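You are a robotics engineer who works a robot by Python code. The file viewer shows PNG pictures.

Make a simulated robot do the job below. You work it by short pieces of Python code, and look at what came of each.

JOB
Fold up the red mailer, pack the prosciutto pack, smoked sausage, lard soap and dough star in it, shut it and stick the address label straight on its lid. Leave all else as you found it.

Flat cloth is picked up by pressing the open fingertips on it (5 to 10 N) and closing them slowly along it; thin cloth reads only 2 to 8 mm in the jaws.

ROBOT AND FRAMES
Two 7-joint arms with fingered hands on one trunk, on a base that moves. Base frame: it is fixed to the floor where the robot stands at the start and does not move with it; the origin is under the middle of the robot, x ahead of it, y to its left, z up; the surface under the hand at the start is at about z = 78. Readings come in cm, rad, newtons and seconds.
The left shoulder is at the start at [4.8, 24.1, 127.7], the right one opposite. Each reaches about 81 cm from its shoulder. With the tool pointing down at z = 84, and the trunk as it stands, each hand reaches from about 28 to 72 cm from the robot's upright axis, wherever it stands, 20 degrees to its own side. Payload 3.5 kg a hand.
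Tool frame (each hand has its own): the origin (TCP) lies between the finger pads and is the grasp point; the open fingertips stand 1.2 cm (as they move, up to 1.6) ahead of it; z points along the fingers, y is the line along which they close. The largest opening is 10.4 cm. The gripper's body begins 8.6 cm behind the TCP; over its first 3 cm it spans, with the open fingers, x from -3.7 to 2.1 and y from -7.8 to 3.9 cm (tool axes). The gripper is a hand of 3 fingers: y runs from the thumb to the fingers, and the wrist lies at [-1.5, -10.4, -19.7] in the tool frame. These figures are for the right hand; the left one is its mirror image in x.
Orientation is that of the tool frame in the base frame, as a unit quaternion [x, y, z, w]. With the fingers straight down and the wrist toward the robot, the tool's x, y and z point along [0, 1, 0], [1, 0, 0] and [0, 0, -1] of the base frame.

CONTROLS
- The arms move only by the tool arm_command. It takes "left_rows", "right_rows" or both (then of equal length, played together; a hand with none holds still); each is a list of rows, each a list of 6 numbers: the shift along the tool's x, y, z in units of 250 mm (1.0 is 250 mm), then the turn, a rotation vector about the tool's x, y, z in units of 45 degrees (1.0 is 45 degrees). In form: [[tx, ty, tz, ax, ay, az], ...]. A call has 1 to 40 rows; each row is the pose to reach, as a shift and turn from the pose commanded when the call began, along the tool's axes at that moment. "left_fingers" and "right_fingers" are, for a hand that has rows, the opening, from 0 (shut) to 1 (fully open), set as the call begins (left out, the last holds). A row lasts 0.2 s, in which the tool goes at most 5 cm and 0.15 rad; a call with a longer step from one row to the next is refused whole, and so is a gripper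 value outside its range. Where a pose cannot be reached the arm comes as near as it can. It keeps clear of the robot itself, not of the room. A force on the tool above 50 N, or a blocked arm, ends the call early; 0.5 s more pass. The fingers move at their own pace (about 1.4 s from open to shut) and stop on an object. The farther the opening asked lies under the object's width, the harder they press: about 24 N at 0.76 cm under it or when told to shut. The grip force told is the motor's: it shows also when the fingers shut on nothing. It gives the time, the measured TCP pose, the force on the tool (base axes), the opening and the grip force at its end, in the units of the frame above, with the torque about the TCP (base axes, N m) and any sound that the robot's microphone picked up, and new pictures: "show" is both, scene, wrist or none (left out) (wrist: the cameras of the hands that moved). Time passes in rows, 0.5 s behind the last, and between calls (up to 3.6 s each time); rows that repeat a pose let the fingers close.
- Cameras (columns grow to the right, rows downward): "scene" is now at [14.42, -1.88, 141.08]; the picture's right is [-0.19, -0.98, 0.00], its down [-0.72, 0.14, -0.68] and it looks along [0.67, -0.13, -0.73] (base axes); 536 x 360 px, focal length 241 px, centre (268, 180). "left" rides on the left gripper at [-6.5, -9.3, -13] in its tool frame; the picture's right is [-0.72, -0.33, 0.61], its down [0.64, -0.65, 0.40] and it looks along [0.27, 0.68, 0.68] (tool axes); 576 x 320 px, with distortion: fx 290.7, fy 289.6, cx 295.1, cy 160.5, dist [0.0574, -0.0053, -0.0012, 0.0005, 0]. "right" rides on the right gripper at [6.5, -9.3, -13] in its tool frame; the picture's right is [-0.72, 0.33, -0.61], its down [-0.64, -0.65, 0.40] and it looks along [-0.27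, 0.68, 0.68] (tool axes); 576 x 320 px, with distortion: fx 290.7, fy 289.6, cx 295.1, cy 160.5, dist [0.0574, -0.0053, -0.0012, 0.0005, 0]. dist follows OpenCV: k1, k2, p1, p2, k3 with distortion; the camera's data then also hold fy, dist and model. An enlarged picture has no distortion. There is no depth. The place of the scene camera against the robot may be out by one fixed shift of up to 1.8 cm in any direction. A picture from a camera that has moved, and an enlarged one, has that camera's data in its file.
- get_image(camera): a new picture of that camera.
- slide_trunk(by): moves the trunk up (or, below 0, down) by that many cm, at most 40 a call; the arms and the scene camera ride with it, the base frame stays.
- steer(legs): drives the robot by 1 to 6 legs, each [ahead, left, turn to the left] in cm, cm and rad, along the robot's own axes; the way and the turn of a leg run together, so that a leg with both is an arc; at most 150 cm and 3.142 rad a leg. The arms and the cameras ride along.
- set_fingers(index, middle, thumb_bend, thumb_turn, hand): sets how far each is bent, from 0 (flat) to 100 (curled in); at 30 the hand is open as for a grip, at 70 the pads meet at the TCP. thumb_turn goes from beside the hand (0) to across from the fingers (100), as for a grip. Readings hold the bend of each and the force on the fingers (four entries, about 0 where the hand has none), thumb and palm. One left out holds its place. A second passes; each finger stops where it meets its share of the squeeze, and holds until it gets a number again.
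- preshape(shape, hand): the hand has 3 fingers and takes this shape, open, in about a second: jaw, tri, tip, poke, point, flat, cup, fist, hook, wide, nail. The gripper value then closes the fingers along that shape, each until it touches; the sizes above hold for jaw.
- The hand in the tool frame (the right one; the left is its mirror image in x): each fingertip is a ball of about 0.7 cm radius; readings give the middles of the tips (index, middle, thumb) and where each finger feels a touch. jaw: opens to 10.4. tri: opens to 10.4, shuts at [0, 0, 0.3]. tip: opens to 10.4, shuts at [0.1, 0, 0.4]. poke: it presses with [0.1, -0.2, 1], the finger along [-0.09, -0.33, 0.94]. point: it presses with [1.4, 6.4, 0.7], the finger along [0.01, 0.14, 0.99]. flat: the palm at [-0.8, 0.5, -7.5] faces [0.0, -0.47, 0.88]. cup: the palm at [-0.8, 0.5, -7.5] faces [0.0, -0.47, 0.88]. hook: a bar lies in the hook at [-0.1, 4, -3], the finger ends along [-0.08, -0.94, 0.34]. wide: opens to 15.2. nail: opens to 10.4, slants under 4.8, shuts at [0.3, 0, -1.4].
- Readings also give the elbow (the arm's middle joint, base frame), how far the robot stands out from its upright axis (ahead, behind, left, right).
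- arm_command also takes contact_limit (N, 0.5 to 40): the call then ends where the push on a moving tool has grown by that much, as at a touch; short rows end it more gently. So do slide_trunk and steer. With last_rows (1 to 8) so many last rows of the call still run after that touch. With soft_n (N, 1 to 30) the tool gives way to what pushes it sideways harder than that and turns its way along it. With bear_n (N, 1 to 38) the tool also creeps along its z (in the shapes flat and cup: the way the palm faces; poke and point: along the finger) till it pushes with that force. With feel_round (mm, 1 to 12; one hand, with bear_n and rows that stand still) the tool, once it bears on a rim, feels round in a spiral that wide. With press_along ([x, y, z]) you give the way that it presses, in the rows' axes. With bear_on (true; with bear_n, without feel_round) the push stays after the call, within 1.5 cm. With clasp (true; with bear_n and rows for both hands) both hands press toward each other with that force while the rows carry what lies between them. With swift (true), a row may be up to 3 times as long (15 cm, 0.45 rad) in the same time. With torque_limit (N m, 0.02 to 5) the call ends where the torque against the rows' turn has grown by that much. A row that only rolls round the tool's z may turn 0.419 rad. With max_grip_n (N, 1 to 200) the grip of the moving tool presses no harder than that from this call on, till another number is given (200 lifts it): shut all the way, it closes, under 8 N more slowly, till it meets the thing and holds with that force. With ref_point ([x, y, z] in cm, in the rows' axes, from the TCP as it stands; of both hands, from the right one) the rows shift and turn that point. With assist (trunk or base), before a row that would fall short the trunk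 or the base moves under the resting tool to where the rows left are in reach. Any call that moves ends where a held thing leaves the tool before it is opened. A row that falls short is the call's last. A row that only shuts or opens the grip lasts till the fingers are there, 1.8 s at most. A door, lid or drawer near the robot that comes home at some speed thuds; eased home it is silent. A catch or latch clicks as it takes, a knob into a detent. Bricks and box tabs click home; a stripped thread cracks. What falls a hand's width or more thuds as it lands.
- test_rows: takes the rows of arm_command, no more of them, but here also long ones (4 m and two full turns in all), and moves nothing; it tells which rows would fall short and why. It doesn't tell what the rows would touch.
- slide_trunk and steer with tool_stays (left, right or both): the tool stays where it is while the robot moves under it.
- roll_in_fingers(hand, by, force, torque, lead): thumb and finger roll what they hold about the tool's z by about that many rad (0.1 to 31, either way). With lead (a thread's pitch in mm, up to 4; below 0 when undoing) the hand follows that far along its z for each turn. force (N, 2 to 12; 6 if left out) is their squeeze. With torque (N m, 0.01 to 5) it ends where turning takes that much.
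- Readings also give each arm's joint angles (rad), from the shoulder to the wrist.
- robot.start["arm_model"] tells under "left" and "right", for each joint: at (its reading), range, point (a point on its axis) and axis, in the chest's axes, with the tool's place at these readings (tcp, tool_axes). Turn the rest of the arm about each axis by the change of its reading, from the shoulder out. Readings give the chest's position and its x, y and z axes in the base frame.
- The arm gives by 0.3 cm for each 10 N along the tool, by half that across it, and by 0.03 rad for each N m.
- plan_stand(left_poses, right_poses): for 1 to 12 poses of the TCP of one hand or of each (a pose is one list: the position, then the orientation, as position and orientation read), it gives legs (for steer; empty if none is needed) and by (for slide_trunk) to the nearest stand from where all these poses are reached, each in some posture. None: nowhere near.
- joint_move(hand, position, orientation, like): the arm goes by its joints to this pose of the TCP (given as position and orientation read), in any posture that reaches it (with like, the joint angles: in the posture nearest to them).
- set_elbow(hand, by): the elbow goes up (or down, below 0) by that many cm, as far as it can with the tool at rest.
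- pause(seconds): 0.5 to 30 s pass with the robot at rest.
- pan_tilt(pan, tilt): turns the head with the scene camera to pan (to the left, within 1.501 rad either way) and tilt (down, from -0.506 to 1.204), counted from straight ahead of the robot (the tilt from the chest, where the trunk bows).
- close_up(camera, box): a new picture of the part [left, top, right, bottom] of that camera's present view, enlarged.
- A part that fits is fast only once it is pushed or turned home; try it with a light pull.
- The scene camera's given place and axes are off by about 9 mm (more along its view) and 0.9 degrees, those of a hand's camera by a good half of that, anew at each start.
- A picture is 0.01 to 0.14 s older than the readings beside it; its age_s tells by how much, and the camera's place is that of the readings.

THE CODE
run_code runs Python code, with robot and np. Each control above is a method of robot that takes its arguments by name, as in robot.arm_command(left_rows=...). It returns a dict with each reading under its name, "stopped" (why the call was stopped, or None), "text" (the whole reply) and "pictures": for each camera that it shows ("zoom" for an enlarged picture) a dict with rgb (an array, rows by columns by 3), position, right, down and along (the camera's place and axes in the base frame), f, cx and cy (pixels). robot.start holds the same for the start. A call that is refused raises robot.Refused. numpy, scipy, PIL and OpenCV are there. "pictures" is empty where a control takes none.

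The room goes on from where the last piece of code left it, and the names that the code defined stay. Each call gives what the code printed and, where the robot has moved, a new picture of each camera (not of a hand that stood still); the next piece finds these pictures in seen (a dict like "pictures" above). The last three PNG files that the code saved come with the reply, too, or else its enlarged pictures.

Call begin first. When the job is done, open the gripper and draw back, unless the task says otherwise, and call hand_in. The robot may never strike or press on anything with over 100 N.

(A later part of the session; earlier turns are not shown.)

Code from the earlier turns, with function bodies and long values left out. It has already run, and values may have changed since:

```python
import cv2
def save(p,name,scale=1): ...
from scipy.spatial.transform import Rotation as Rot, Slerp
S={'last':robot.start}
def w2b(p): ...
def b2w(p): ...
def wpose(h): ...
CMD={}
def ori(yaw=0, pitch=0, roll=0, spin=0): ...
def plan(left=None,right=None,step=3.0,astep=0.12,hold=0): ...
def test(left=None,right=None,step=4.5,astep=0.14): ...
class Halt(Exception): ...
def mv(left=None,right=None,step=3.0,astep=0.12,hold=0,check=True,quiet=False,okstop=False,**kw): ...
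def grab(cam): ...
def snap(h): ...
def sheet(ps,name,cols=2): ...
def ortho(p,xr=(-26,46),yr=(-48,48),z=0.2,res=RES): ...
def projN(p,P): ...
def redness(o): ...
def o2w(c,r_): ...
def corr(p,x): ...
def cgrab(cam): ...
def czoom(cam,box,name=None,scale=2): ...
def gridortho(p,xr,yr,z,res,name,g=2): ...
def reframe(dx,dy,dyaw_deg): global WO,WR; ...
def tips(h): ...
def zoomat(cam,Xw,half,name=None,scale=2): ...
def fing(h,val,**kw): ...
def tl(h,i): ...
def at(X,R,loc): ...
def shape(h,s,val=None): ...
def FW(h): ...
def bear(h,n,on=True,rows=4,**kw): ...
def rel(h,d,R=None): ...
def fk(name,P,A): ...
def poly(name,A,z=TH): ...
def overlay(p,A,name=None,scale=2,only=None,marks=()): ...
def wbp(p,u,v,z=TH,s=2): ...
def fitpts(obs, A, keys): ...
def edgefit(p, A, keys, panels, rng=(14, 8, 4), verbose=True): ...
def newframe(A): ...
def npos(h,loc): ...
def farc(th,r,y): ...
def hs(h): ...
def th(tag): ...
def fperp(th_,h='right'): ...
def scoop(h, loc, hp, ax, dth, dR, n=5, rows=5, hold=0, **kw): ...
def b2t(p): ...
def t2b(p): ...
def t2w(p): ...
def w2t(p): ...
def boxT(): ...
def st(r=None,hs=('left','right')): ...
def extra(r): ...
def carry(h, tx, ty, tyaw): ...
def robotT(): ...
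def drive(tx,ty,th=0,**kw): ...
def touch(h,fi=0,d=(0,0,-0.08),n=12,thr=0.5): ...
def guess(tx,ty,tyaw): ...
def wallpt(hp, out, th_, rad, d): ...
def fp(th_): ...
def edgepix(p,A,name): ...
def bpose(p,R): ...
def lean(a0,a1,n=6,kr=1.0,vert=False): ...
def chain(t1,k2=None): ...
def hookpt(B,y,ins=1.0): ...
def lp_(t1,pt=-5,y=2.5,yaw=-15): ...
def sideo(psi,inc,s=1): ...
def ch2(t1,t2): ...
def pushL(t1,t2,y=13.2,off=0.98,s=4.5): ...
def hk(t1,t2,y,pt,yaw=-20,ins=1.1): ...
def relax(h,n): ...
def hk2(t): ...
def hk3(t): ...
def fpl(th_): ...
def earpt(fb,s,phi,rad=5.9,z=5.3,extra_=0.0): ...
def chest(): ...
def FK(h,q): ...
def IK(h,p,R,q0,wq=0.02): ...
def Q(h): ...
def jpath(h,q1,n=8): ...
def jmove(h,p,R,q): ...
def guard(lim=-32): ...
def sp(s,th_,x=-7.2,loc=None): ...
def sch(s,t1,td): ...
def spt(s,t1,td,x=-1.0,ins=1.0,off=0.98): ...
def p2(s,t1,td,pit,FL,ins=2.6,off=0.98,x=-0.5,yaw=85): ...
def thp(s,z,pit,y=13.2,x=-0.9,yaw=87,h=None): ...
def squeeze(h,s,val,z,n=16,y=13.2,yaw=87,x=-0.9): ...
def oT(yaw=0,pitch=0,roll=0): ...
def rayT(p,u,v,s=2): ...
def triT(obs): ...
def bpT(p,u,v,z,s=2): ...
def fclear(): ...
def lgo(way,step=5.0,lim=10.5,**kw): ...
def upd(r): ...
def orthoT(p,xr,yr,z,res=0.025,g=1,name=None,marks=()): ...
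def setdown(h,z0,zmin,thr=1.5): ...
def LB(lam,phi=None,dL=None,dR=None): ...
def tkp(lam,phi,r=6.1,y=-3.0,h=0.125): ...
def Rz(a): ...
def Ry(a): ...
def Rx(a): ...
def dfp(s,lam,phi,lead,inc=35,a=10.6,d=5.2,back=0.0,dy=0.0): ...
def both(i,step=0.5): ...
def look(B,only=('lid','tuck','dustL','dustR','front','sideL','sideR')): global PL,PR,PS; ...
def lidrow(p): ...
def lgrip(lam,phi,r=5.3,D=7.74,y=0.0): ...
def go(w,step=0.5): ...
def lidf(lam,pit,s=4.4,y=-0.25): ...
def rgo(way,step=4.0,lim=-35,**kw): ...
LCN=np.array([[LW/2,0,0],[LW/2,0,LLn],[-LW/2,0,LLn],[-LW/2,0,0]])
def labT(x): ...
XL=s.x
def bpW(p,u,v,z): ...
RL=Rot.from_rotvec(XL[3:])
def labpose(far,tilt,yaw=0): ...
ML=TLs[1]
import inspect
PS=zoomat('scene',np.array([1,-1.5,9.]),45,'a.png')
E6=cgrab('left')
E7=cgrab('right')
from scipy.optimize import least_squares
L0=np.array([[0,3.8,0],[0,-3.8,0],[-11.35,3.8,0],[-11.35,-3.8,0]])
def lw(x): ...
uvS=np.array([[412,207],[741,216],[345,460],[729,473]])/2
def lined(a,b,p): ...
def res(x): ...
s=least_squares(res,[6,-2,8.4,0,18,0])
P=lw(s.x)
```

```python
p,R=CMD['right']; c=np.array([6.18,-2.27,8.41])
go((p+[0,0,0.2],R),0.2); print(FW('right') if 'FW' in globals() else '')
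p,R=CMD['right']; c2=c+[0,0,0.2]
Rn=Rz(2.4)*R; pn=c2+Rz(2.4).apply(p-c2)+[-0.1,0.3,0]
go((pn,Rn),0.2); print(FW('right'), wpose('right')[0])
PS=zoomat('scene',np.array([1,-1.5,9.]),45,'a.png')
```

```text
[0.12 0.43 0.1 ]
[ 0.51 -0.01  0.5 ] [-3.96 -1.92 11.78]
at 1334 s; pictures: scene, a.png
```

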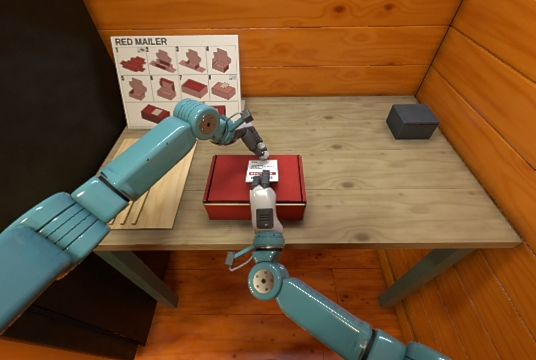

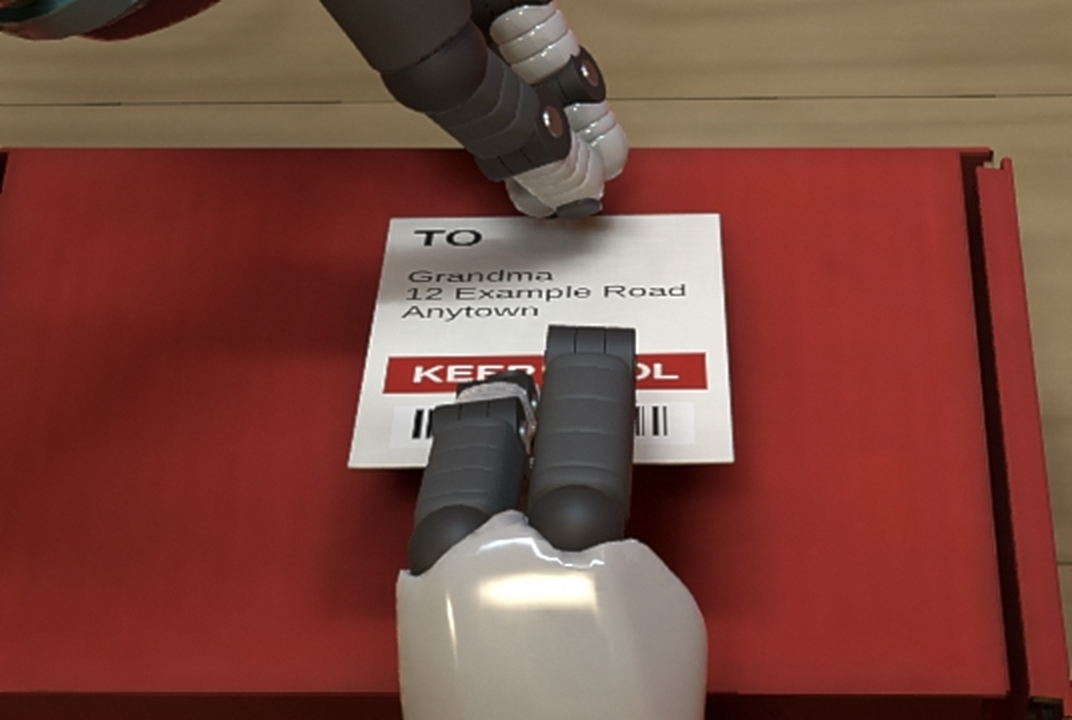

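```python
def fitlab(P_,px,zfar=8.45,sz=0.1,x0=[6,-2,8.4,0,18,0]):
    uvS=np.array(px)/2
    def res(x):
        P=lw(x); uv=projN(P_,w2b(P))[0]
        return list((uv-uvS).ravel())+[(min(P[0,2],P[1,2])-zfar)/sz]
    s=least_squares(res,x0); print(np.round(s.x,2),np.round(s.fun,2)); print(lw(s.x)); return s.x
xl=fitlab(PS,[[390,218],[720,213],[348,467],[734,463]])
for nm,(u,v,z) in dict(lb_l=(8,149,8.4),lb_r=(962,148,8.4),lf_r=(1004,693,8.05),lf_m=(100,692,8.05)).items():
    print(nm,bpW(PS,u,v,z))
```

```text
[ 5.95 -1.78  8.51  0.43 19.31 -0.49] [ 0.5  -0.08 -0.47  0.2   0.3   0.16 -0.32 -0.18  0.32]
[[ 5.91  2.02  8.48]
 [ 5.99 -5.58  8.54]
 [-4.8   1.94 12.23]
 [-4.73 -5.66 12.3 ]]
lb_l [ 8.31 11.3   8.4 ]
lb_r [  8.32 -11.36   8.4 ]
lf_r [ -7.23 -11.18   8.05]
lf_m [-7.26  7.18  8.05]
at 1334 s; pictures: none, as the robot has not moved
```

```python
p,R=CMD['right']; c2=xl[:3]
Rn=Rz(-0.35)*R; pn=c2+Rz(-0.35).apply(p-c2)+[0.05,-0.1,-0.15]
go((pn,Rn),0.2); print(FW('right'), wpose('right')[0])
print(ML, tips('left'))
pl,Rl=CMD['left']
mv(left=[(pl+[0.0,-0.2,-0.5],Rl)],step=0.25,quiet=True,check=False,hold=2)
print(FW('left'),tips('left'))
PS=zoomat('scene',np.array([1,-1.5,9.]),45,'a.png')
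E6=zoomat('left',np.array([5.3,-1.9,8.8]),70,'b.png')
```

```text
[ 0.6 -0.5  0.1] [-3.78 -2.06 11.8 ]
[0.98 0.13 0.24] [[ 5.6  -2.92 10.78]
 [ 5.31 -1.69 10.09]
 [ 4.88 -2.39 10.69]]
[ 1.48 -0.84  2.8 ] [[ 5.74 -3.13 10.23]
 [ 5.45 -1.89  9.54]
 [ 5.02 -2.59 10.14]]
at 1336 s; pictures: scene, left, a.png, b.png
```

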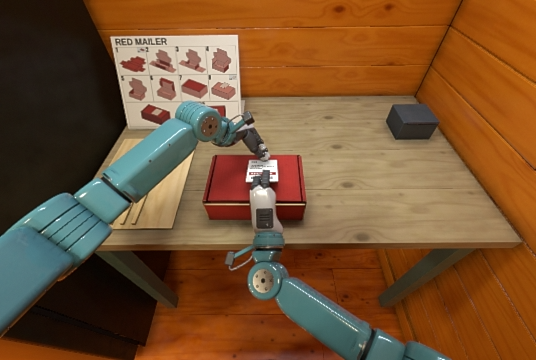

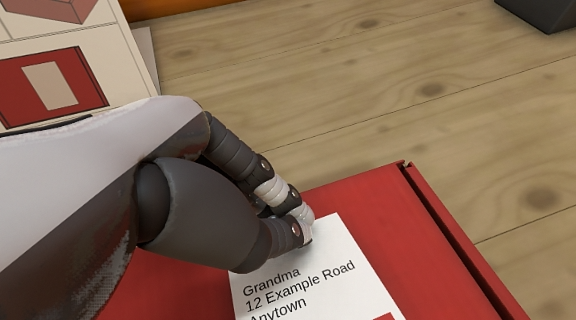

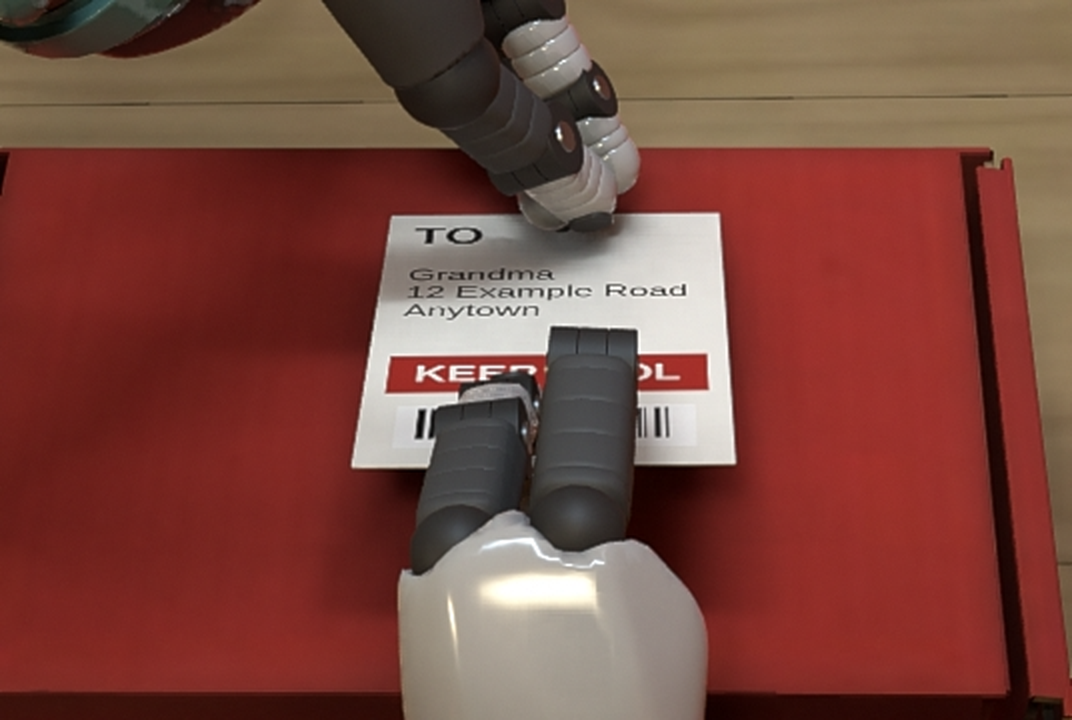

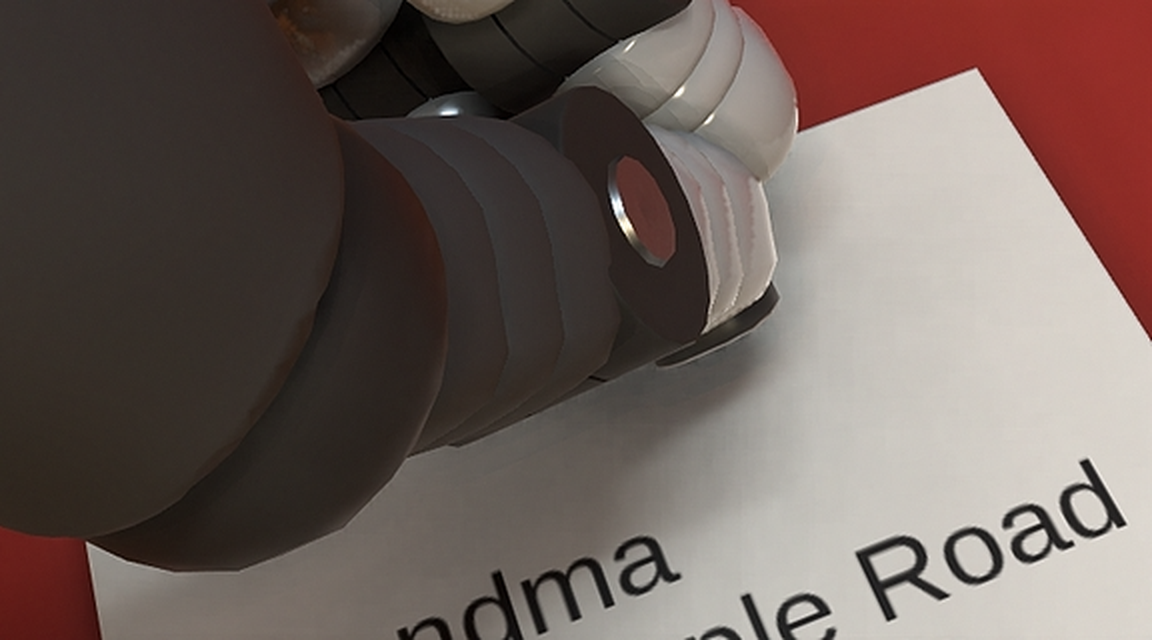

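```python
r=upd(robot.pause(seconds=1.5)); print(r['text'][:1500]); print(FW('left'),FW('right'))
xl=fitlab(PS,[[391,216],[720,212],[351,467],[736,464]],zfar=8.4)
```

```text
t: 1337.3
left_position: [67.25, -11.17, 88.31]
left_orientation: [0.716, 0.626, -0.283, 0.127]
left_force: [1.7, -0.8, 3.1]
left_mean force: [0.4, -0.5, 2.66]
left_wrist_torque: [0.04, 0.04, 0.0]
left_width: 0.03
left_gripper_force: 14.4
left_shape: jaw
left_bend: [70.0, 72.0, 70.0, 100.0]
left_finger forces: [0.1, 0.0, 0.0, 0.1, 0.1, 0.0]
left_fingertips: [[-0.45, 0.3, 0.35], [0.98, 0.13, 0.24], [0.11, -0.4, 0.22]]
left_joint angles: [1.079, 0.236, -0.887, 1.192, 0.892, -1.012, 0.888]
left_elbow: [42.0, 22.13, 102.96]
right_position: [58.26, -9.0, 89.79]
right_orientation: [0.606, 0.518, 0.376, 0.471]
right_force: [-0.6, 0.2, -0.5]
right_mean force: [-0.33, 0.15, -0.23]
right_wrist_torque: [-0.01, -0.02, 0.03]
right_width: 0.0
right_gripper_force: 7.9
right_shape: jaw
right_bend: [70.0, 71.0, 70.0, 100.0]
right_finger forces: [3.6, 2.1, 0.1, 0.0, 6.1, 0.0]
right_fingertips: [[0.5, 0.48, 0.37], [-1.17, 0.56, 0.43], [0.03, -0.62, 0.27]]
right_touch: [[0.57, 0.02, 0.33], [-1.19, 0.03, 0.36], [0.01, -0.11, 0.26]]
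right_joint angles: [0.351, 0.014, -0.965, 1.4, 1.271, 1.019, -1.285]
right_elbow: [16.52, -25.17, 89.6]
trunk travel left (down, up): [-28.5, 46.9]
robot x, y, heading: [5.49, -1.16, -0.171]
stands out: [68.1, 24.0, 36.7, 30.6]
chest position: [10.25, -2.08, 119.07]
chest axes: [[0.976, -0.1671, -0.1394], [0.1687, 0.9857, 0.0], [0.1374, -0.0236, 0.9902]]
head pan, tilt: [-0.002, 0.848]
stops so far: 1
[ 1.82 -0.47  3.1 ] [-0.63  0.09 -0.5 ]
[ 6.07 -1.78  8.44  0.64 18.96 -0.12] [ 0.42 -0.08 -0.38  0.2   0.33  0.16 -0.36 -0.19  0.31]
[[ 6.03  2.02  8.43]
 [ 6.12 -5.58  8.45]
 [-4.7   1.9  12.12]
 [-4.61 -5.7  12.13]]
at 1337 s; pictures: scene
```

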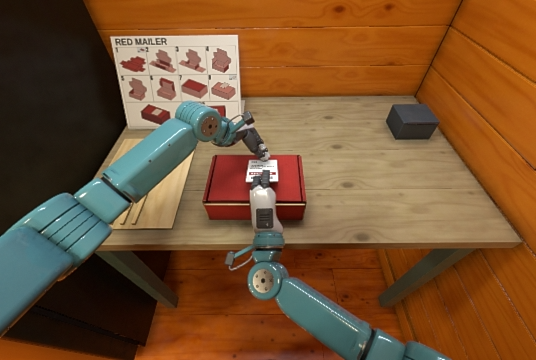

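```python
pl,Rl=CMD['left']
mv(left=[(pl+[0,0,0.35],Rl)],step=0.35,quiet=True,check=False,hold=2)
r=upd(robot.pause(seconds=1.5)); print(r['left_mean force'],r['right_mean force'],tips('left')[1])
p,R=CMD['right']; c2=xl[:3]
go((c2+Rz(-0.6).apply(p-c2),Rz(-0.6)*R),0.2); print(FW('right'), wpose('right')[0])
PS=zoomat('scene',np.array([1,-1.5,9.]),45,'a.png')
```

```text
[-0.13, -0.17, 0.15] [0.04, -0.21, -0.03] [ 5.43 -1.89  9.82]
[0.02 0.41 0.  ] [-3.87 -1.96 11.73]
at 1340 s; pictures: scene, a.png
```

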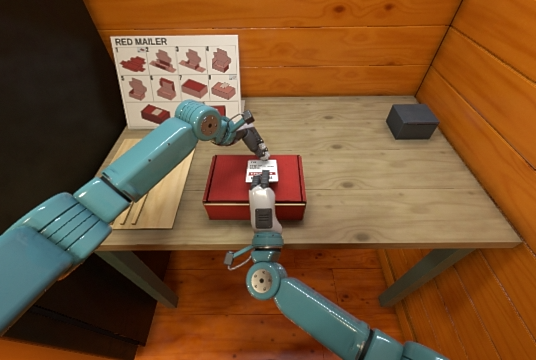

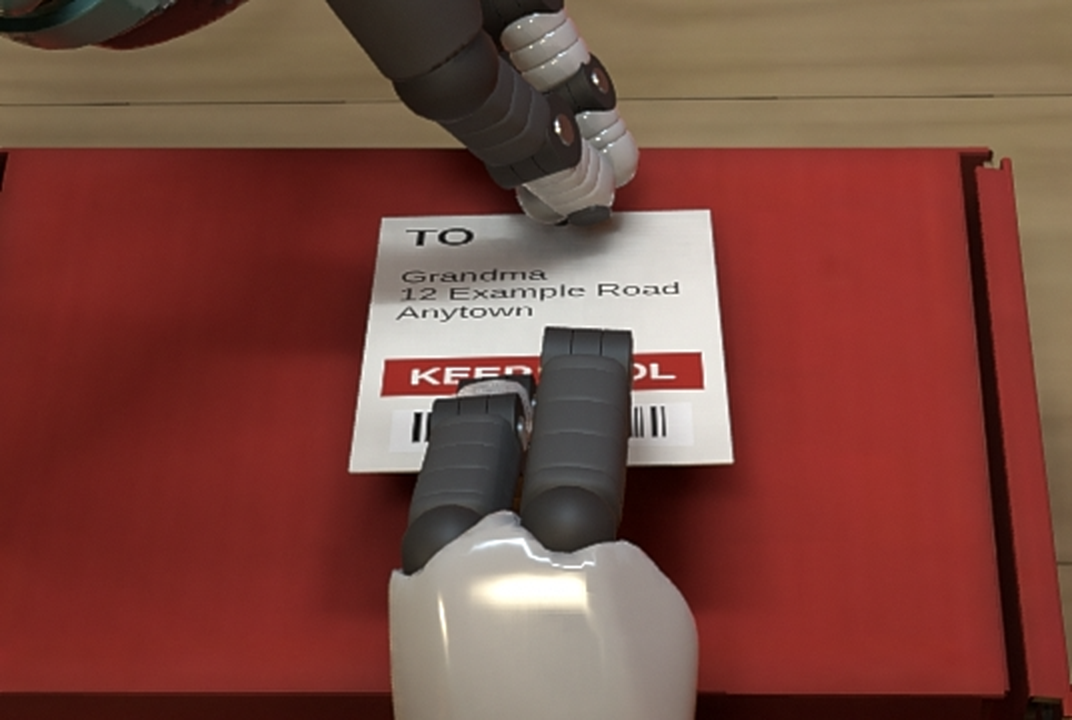

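```python
pl,Rl=CMD['left']
mv(left=[(pl+[0,0.15,-0.2],Rl)],step=0.35,quiet=True,check=False,hold=1)
pa=CMD['left'][1].inv().apply([0,0,-1.]).tolist()
r=bear('left',2,rows=6,press_along=pa); print(r['text'][:900]); print(tips('left')[1])
PS=zoomat('scene',np.array([1,-1.5,9.]),45,'a.png')
def labcorners(P_,guess):
    # sub-pixel edges of the white label against the red lid; returns 2x px corners
    im=cv2.resize(np.asarray(P_['rgb']).astype(np.float32),None,fx=2,fy=2,interpolation=cv2.INTER_CUBIC)[:,:,1]
    from scipy.ndimage import map_coordinates
    g=np.array(guess,float); E=[(0,1),(1,3),(3,2),(2,0)]; Ls=[]; cen=g.mean(0)
    for a,b in E:
        d=g[b]-g[a]; n=np.array([-d[1],d[0]])/np.linalg.norm(d)
        if n@(g[a]-cen)<0: n=-n
        pts=[]
        for t in np.linspace(0.04,0.96,60):
            q=g[a]+t*d; ss=np.arange(-10,10.01,0.25); X=q+ss[:,None]*n
            v=map_coordinates(im,[X[:,1]-.5,X[:,0]-.5],order=1); gr=-np.gradient(v); k=gr.argmax()
            if v[:8].mean()-v[-8:].mean()>70 and v[-8:].mean()<70:
                w=np.clip(gr-gr[k]*0.4,0,None); pts.append(q+n*(w@ss/w.sum()))
        pts=np.array(pts,np.float32); l=cv2.fitLine(pts,cv2.DIST_HUBER,0.5,0.01,0.01).ravel(); Ls.append(l)
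    def X(l1,l2):
        t=np.linalg.solve(np.c_[l1[:2],-l2[:2]],l2[2:]-l1[2:]); return l1[2:]+t[0]*l1[:2]
    return np.array([X(Ls[3],Ls[0]),X(Ls[0],Ls[1]),X(Ls[2],Ls[3]),X(Ls[1],Ls[2])])
G=labcorners(PS,[[382,217],[710,209],[349,472],[734,463]]); print(G); xl=fitlab(PS,G,zfar=8.4)
```

```text
t 1342.1 stopped: None
  l [ 5.42 -2.5  10.39] dp [ 0.02 -0.01  0.04] da 0.2 F [ 1.4 -0.6  1.5] w 0.03 ff [0.0, 0.1, 0.0, 0.0, 0.1, 0.0] elbT [-10.  46.  25.]
t: 1342.1
left_position: [67.23, -11.12, 88.39]
left_orientation: [0.716, 0.626, -0.283, 0.128]
left_force: [1.3, -0.9, 1.5]
left_mean force: [-0.05, -0.4, 1.98]
left_still pressing with: 2
left_wrist_torque: [-0.03, 0.01, -0.03]
left_width: 0.03
left_gripper_force: 13.8
left_shape: jaw
left_bend: [70.0, 72.0, 70.0, 100.0]
left_finger forces: [0.0, 0.1, 0.0, 0.0, 0.1, 0.0]
left_fingertips: [[-0.45, 0.3, 0.35], [0.98, 0.13, 0.24], [0.11, -0.4, 0.22]]
left_joint angles: [1.079, 0.236, -0.885, 1.19, 0.892, -1.012, 0.887]
left_elbow: [41.68, 21.74, 102.65]
right_position: [58.2, -8.86, 89.76]
right_orientation: [0.608, 0.515, 0.374, 0.474]
right_force: [0.1, 0.7, -0.9]
right_mean force: [0.0, 0.39, -0.1]
right_wrist_torque: [-0.02, -0.01, 0.01]
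right_width: 0.0
right_gripper_force: 8.3
right_shape: jaw
right_bend: [71.0, 71.0, 70.0, 100.0]
right_finger forces: [4.2, 2.0, 0.0, 0.0, 6.5, 0.1]

[ 5.42 -1.84  9.62]
[[382.25 218.46]
 [710.37 211.61]
 [348.48 471.49]
 [734.03 463.06]]
[ 6.04 -1.57  8.44  1.54 18.89 -0.12] [ 0.16  0.13 -0.14 -0.    0.44 -0.04 -0.46  0.    0.28]
[[ 5.94  2.23  8.43]
 [ 6.15 -5.37  8.44]
 [-4.8   1.94 12.1 ]
 [-4.59 -5.66 12.12]]
at 1342 s; pictures: scene, a.png
```

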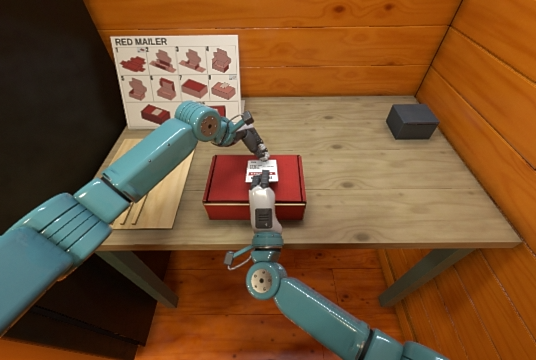

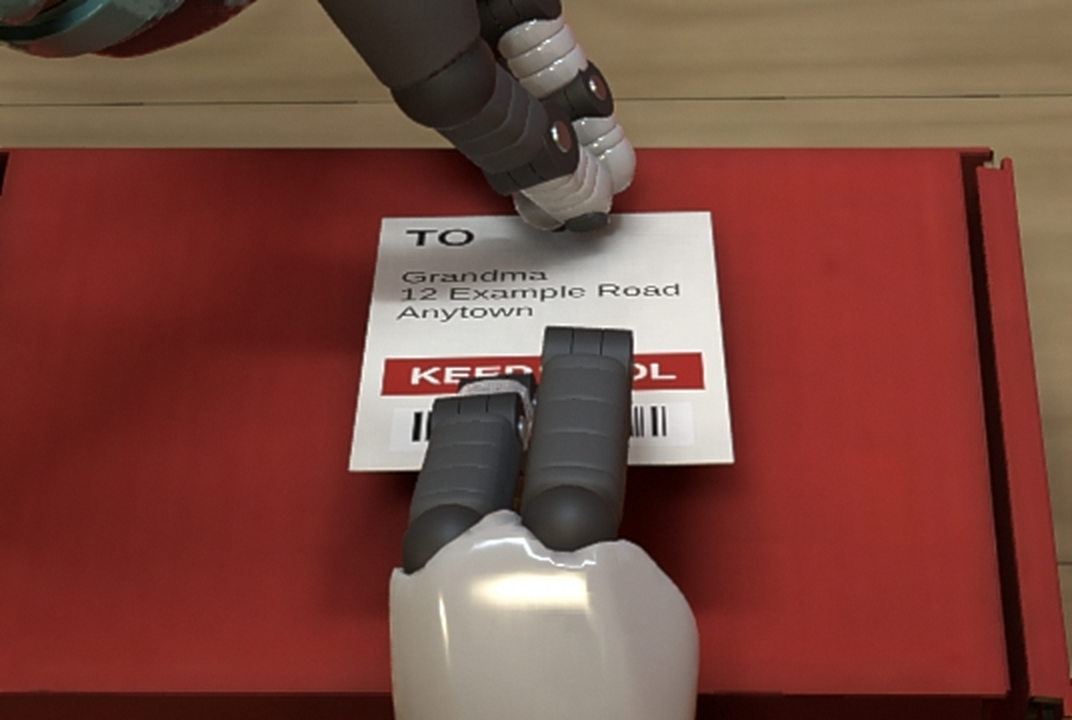

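```python
p,R=CMD['right']
r=go((p+[0,0.25,0],Rz(-1.3)*R),0.15); print(FW('right'), wpose('right')[0], r.get('left_still pressing with'))
PS=zoomat('scene',np.array([1,-1.5,9.]),45,'a.png')
G=labcorners(PS,G); print(G); xl=fitlab(PS,G,zfar=8.4)
```

```text
[-2.59  0.22  0.5 ] [-3.86 -1.73 11.67] 2
[[382.54 215.8 ]
 [710.53 213.65]
 [336.73 470.25]
 [722.08 468.15]]
[ 6.05 -1.58  8.44  0.26 18.62 -0.2 ] [ 0.17  0.1  -0.15  0.04  0.51 -0.   -0.52 -0.04  0.31]
[[ 6.03  2.22  8.43]
 [ 6.07 -5.38  8.46]
 [-4.73  2.17 12.06]
 [-4.69 -5.43 12.08]]
at 1343 s; pictures: scene, a.png
```

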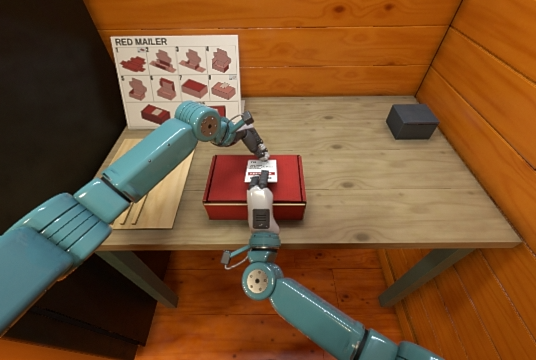

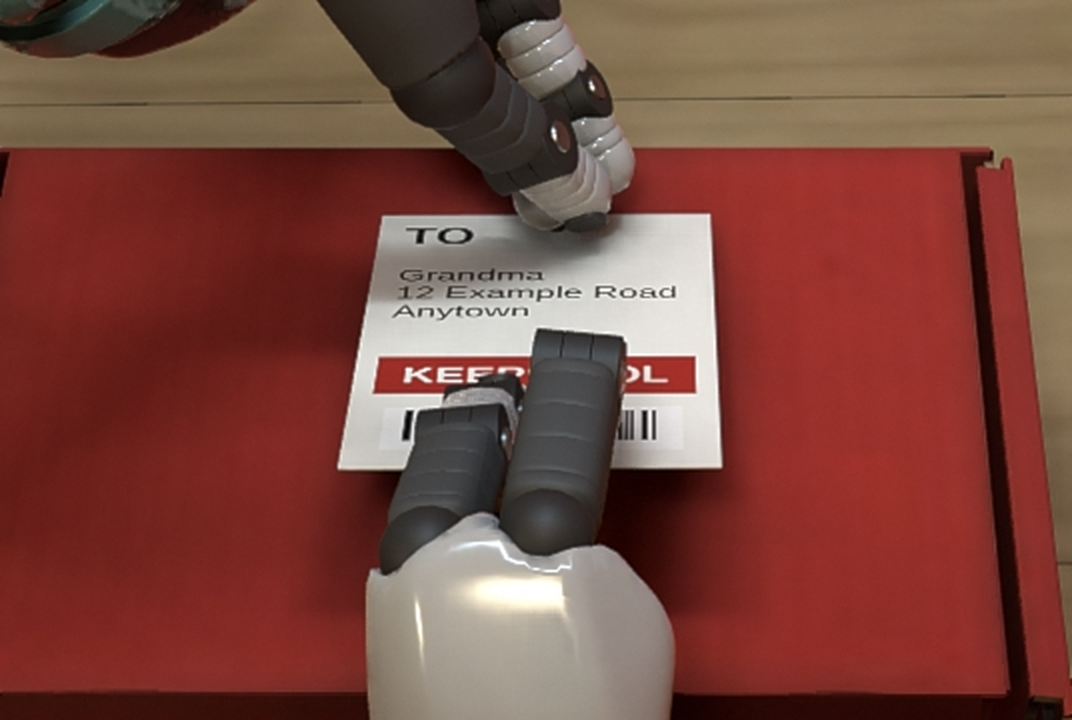

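```python
r=upd(robot.set_fingers(index=50,middle=50,hand='right')); print(r['stopped'],r['right_bend'],r['right_finger forces'],r.get('left_still pressing with'),FW('left'),FW('right')); print(tips('right'))
PS=zoomat('scene',np.array([1,-1.5,9.]),45,'a.png')
E7=zoomat('right',np.array([-4,-1.7,10.5]),140,'b.png')
G=labcorners(PS,G); xl=fitlab(PS,G,zfar=8.4)
```

```text
None [64.0, 65.0, 70.0, 100.0] [0.0, 0.1, 0.0, 0.0, 0.2, 0.0] 2 [ 0.17 -0.37  2.4 ] [ 0.79  0.15 -0.5 ]
[[-3.06 -1.07 12.81]
 [-3.19 -2.82 13.08]
 [-3.76 -1.75 10.91]]
[ 6.05 -1.57  8.44  0.4  19.6  -0.13] [ 0.2   0.09 -0.19  0.04  0.44  0.   -0.45 -0.04  0.29]
[[ 6.02  2.23  8.43]
 [ 6.08 -5.37  8.45]
 [-4.68  2.15 12.24]
 [-4.62 -5.45 12.25]]
at 1344 s; pictures: scene, right, a.png, b.png
```

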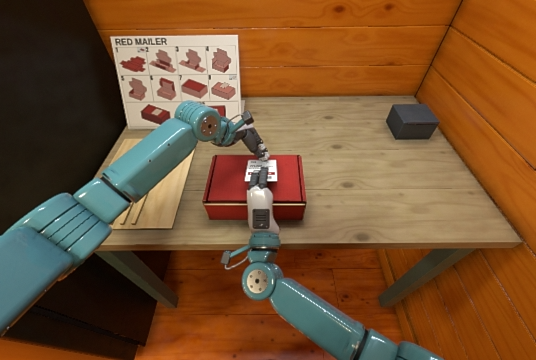

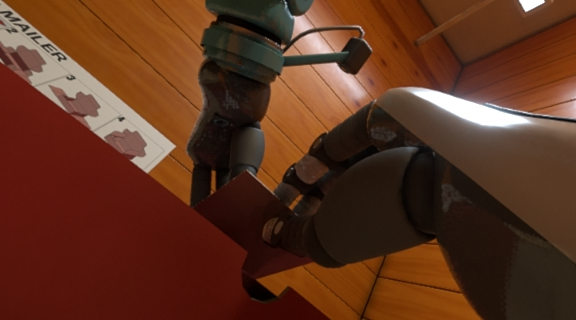

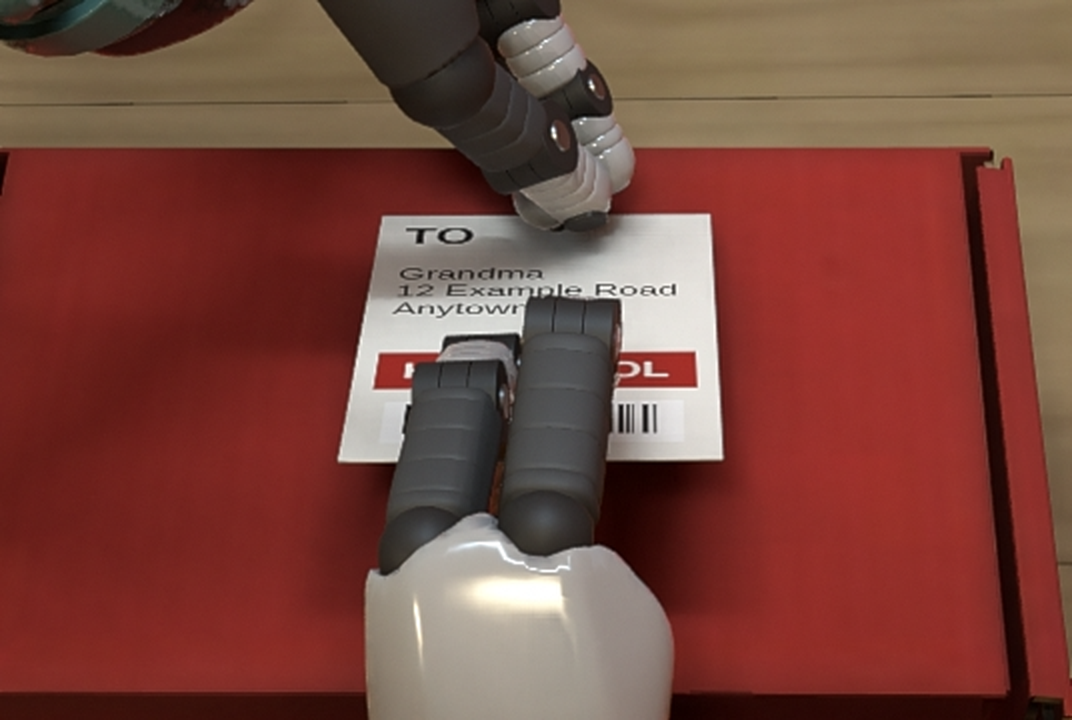

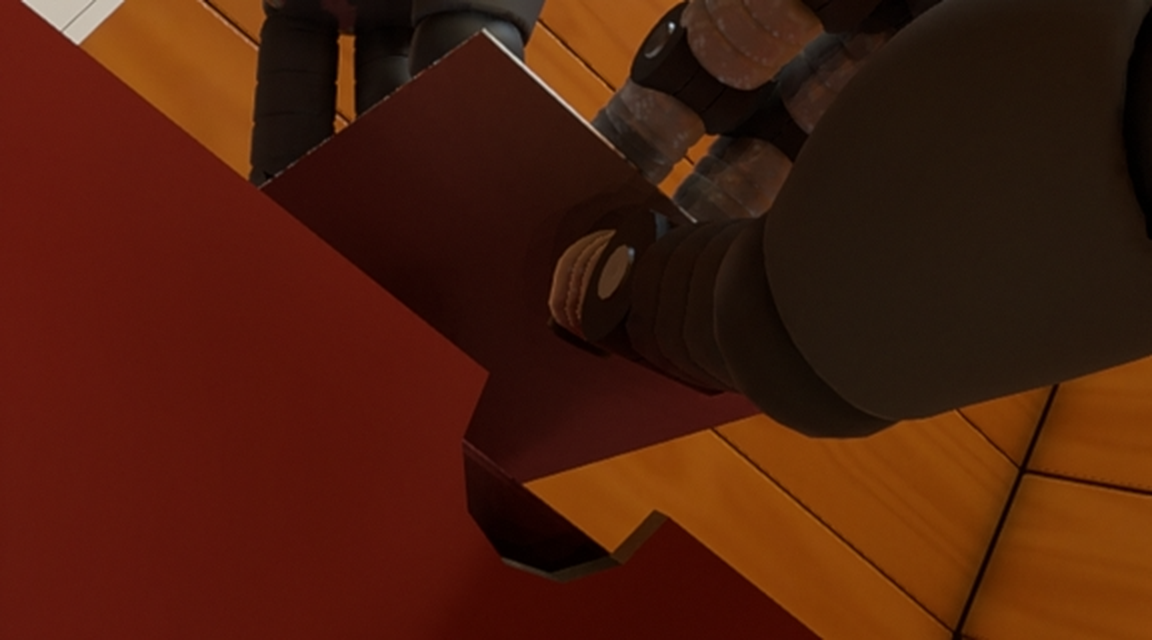

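```python
r=upd(robot.set_fingers(index=52,middle=52,hand='right')); print(r['right_bend'])
TH=np.array(r['right_fingertips'][2]); print(TH, tips('right'))
way=[at([-3.76,-1.75,10.9],ori(0,64),TH),at([-3.85,-1.75,10.4],ori(0,54),TH),at([-3.95,-1.75,9.9],ori(0,48),TH)]
print(test(None,way))
for w in way:
    r=mv(right=[w],step=0.3,astep=0.05,quiet=True,okstop=True,check=False,contact_limit=3)
    print(r['stopped'],tips('right')[2],FW('right'),FW('left'),r.get('left_still pressing with'),r['right_bend'],r['right_elbow'])
    if r['stopped']: break
PS=zoomat('scene',np.array([1,-1.5,9.]),45,'a.png')
E7=zoomat('right',np.array([-4,-1.7,9.5]),140,'b.png')
```

```text
[53.0, 52.0, 73.0, 100.0]
[ 0.05 -0.62  0.23] [[-2.67 -1.09 14.39]
 [-2.72 -2.82 14.52]
 [-3.82 -1.7  11.01]]
every row is in reach
None [-3.9  -1.86 10.72] [ 0.45 -0.22 -0.2 ] [ 0.94 -0.13  1.6 ] 2 [52.0, 52.0, 75.0, 100.0] [14.86, -24.06, 89.29]
None [-3.93 -1.9  10.18] [ 0.09  0.63 -0.3 ] [ 0.72 -0.58  1.7 ] 2 [52.0, 52.0, 75.0, 100.0] [15.09, -24.37, 89.36]
None [-4.01 -1.89  9.91] [-0.61 -0.01 -0.1 ] [-0.71 -0.03  3.4 ] 2 [52.0, 52.0, 75.0, 100.0] [16.0, -24.54, 89.44]
at 1349 s; pictures: scene, right, a.png, b.png
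```

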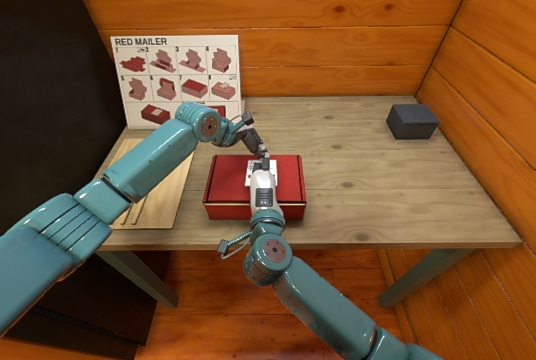

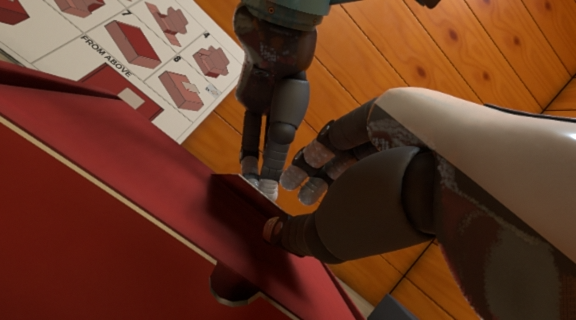

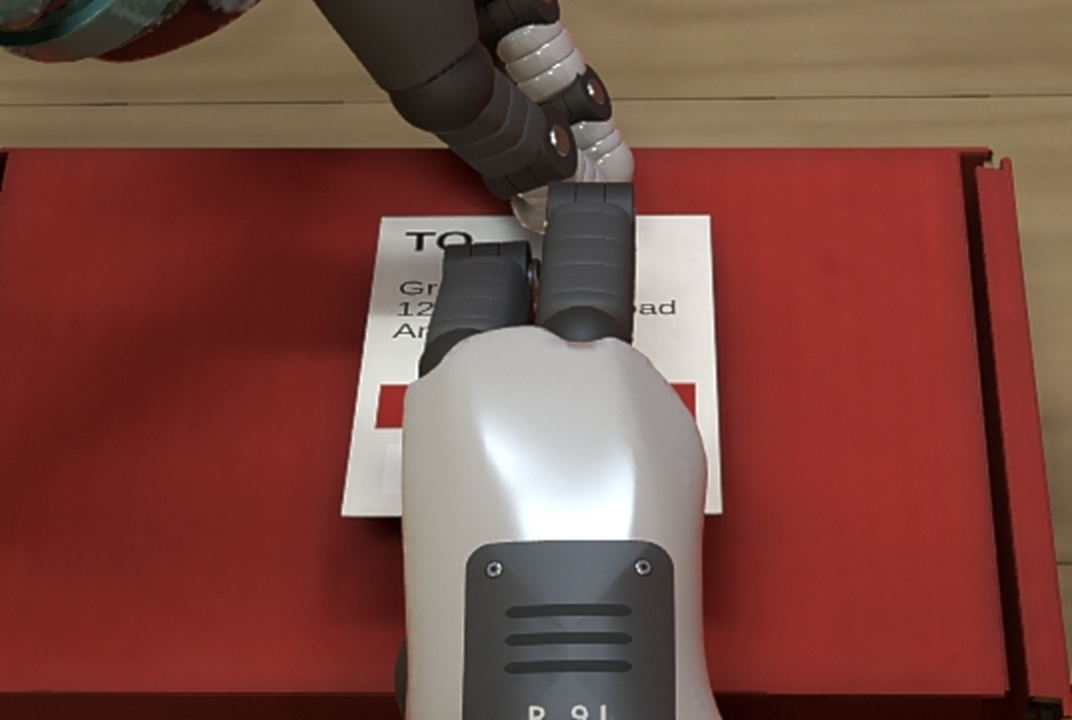

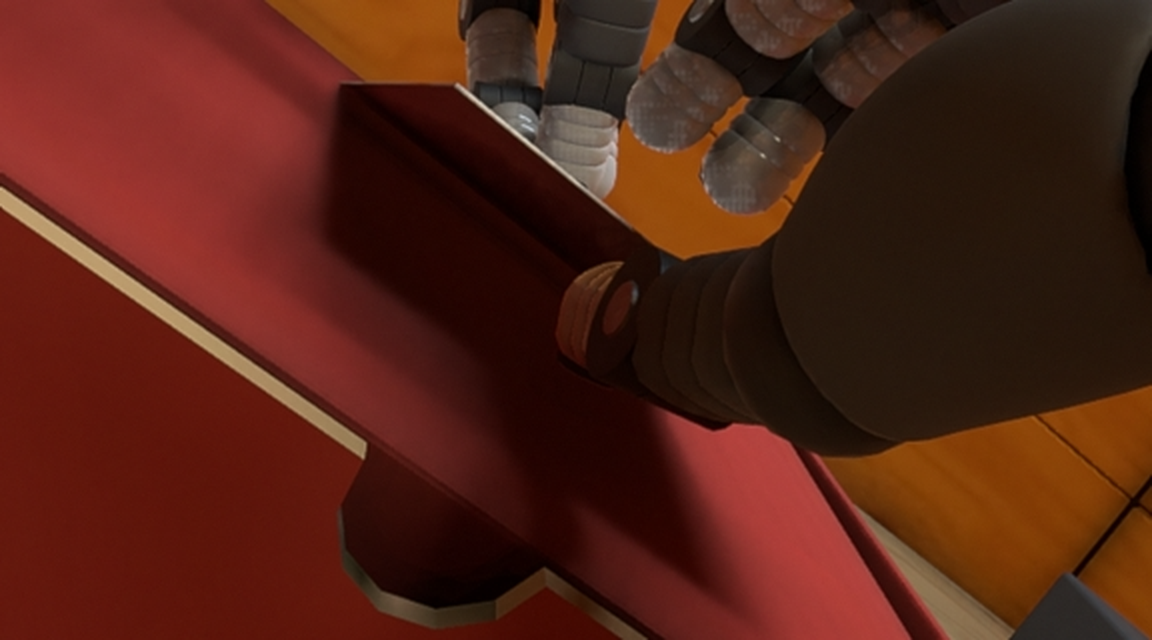

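```python
TH=np.array(S['last']['right_fingertips'][2])
way=[at([-4.2,-1.75,9.4],ori(0,46),TH),at([-5.0,-1.72,9.25],ori(0,46),TH),at([-5.7,-1.72,9.25],ori(0,46),TH),at([-6.6,-1.72,9.3],ori(0,46),TH)]
for w in way:
    r=mv(right=[w],step=0.2,astep=0.05,quiet=True,okstop=True,check=False,contact_limit=3)
    print(r['stopped'],tips('right')[2],FW('right'),FW('left'),r.get('left_still pressing with'),r['right_finger forces'])
    if r['stopped']: break
PS=zoomat('scene',np.array([1,-1.5,9.]),45,'a.png')
E7=zoomat('right',np.array([-4,-1.7,9.]),140,'b.png')
```

```text
None [-4.3  -1.96  9.44] [ 0.37 -0.34  0.1 ] [ 0.63 -0.09  2.4 ] 2 [0.0, 0.1, 0.0, 0.0, 0.1, 0.1]
None [-5.04 -1.94  9.09] [ 1.28  0.24 -1.  ] [-0.03 -0.92  0.6 ] 2 [0.1, 0.0, 0.0, 0.1, 0.2, 0.1]
None [-5.75 -1.92  9.2 ] [-0.04  0.2  -0.7 ] [ 0.48 -0.93  2.8 ] 2 [0.0, 0.0, 0.0, 0.0, 0.1, 0.0]
None [-6.48 -1.8   9.12] [ 0.84 -0.66 -0.4 ] [-0.2  -0.04 -0.1 ] 2 [0.1, 0.1, 0.0, 0.1, 0.1, 0.1]
at 1354 s; pictures: scene, right, a.png, b.png
```

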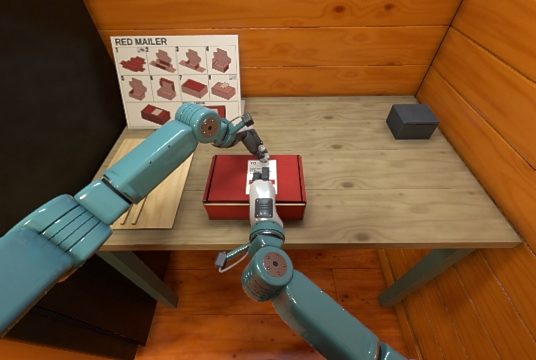

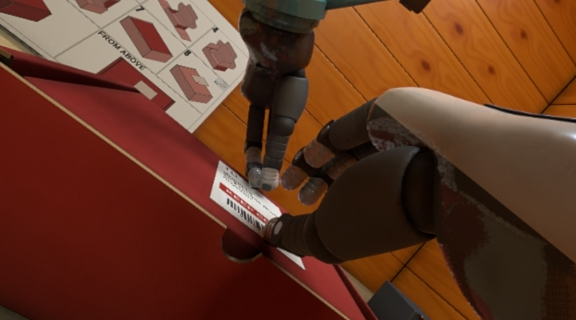

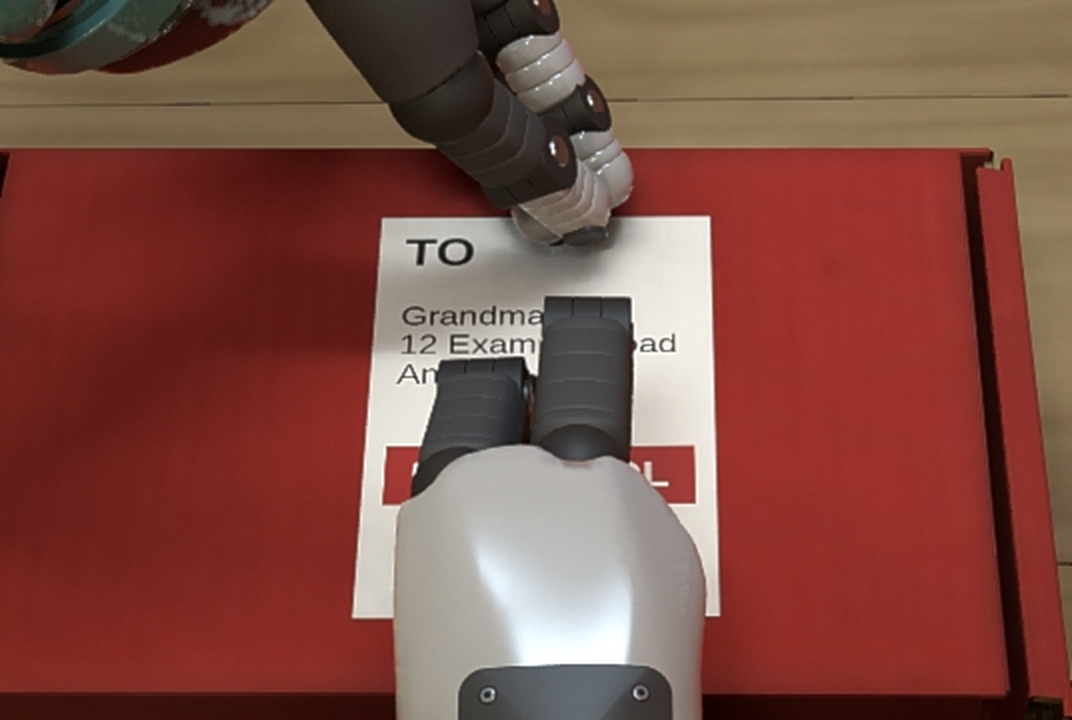

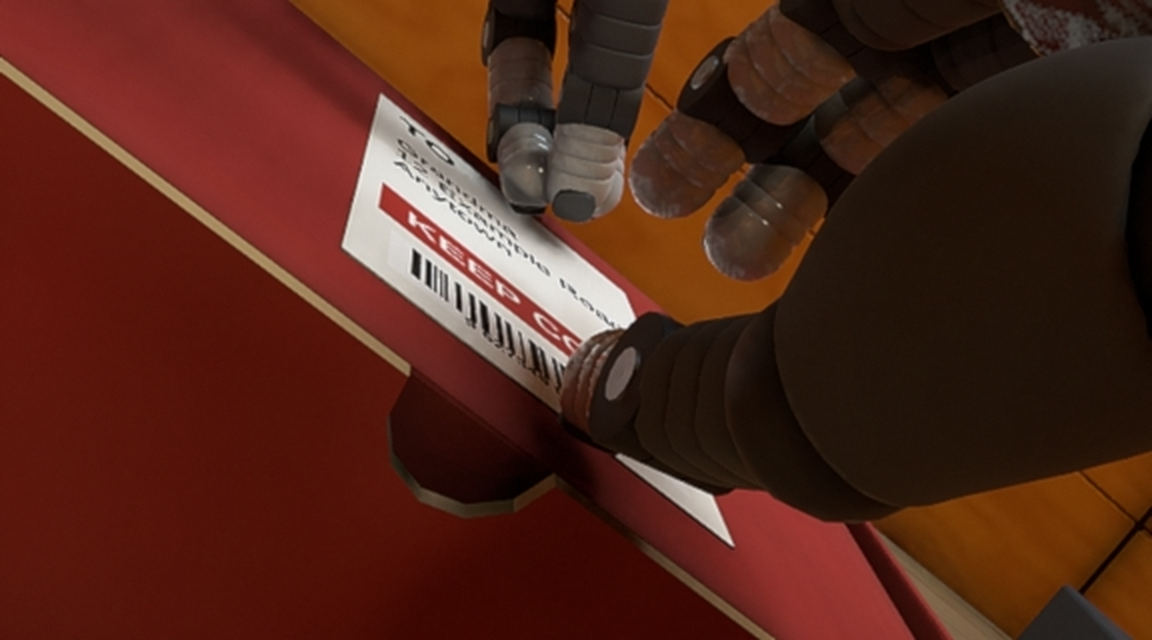

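```python
p,R=CMD['right']
r=mv(right=[(p+[-1.5,0,2.0],R),(p+[-4,-10,5.0],ori(10,46))],step=1.5,quiet=True,okstop=True)
print(r['stopped'],FW('right'),FW('left'),r.get('left_still pressing with'),b2t(np.array(r['right_elbow'])))
PS=zoomat('scene',np.array([1,-1.5,9.]),45,'a.png')
G=labcorners(PS,[[382,217],[710,216],[353,618],[720,616]]); print(G); xl=fitlab(PS,G,zfar=8.4)
```

```text
None [ 0.13 -0.69  0.4 ] [-0.24 -0.86  2.  ] 2 [-31.67 -18.04  13.01]
[[381.28 218.2 ]
 [709.27 216.51]
 [351.36 618.29]
 [719.06 615.65]]
[ 5.98 -1.55  8.43  0.41 -1.71 -0.14] [ 0.15  0.25 -0.15 -0.12  0.32 -0.18 -0.31  0.12  0.21]
[[ 5.96  2.25  8.42]
 [ 6.01 -5.35  8.44]
 [-5.39  2.17  8.08]
 [-5.33 -5.43  8.1 ]]
at 1357 s; pictures: scene, right, a.png
```

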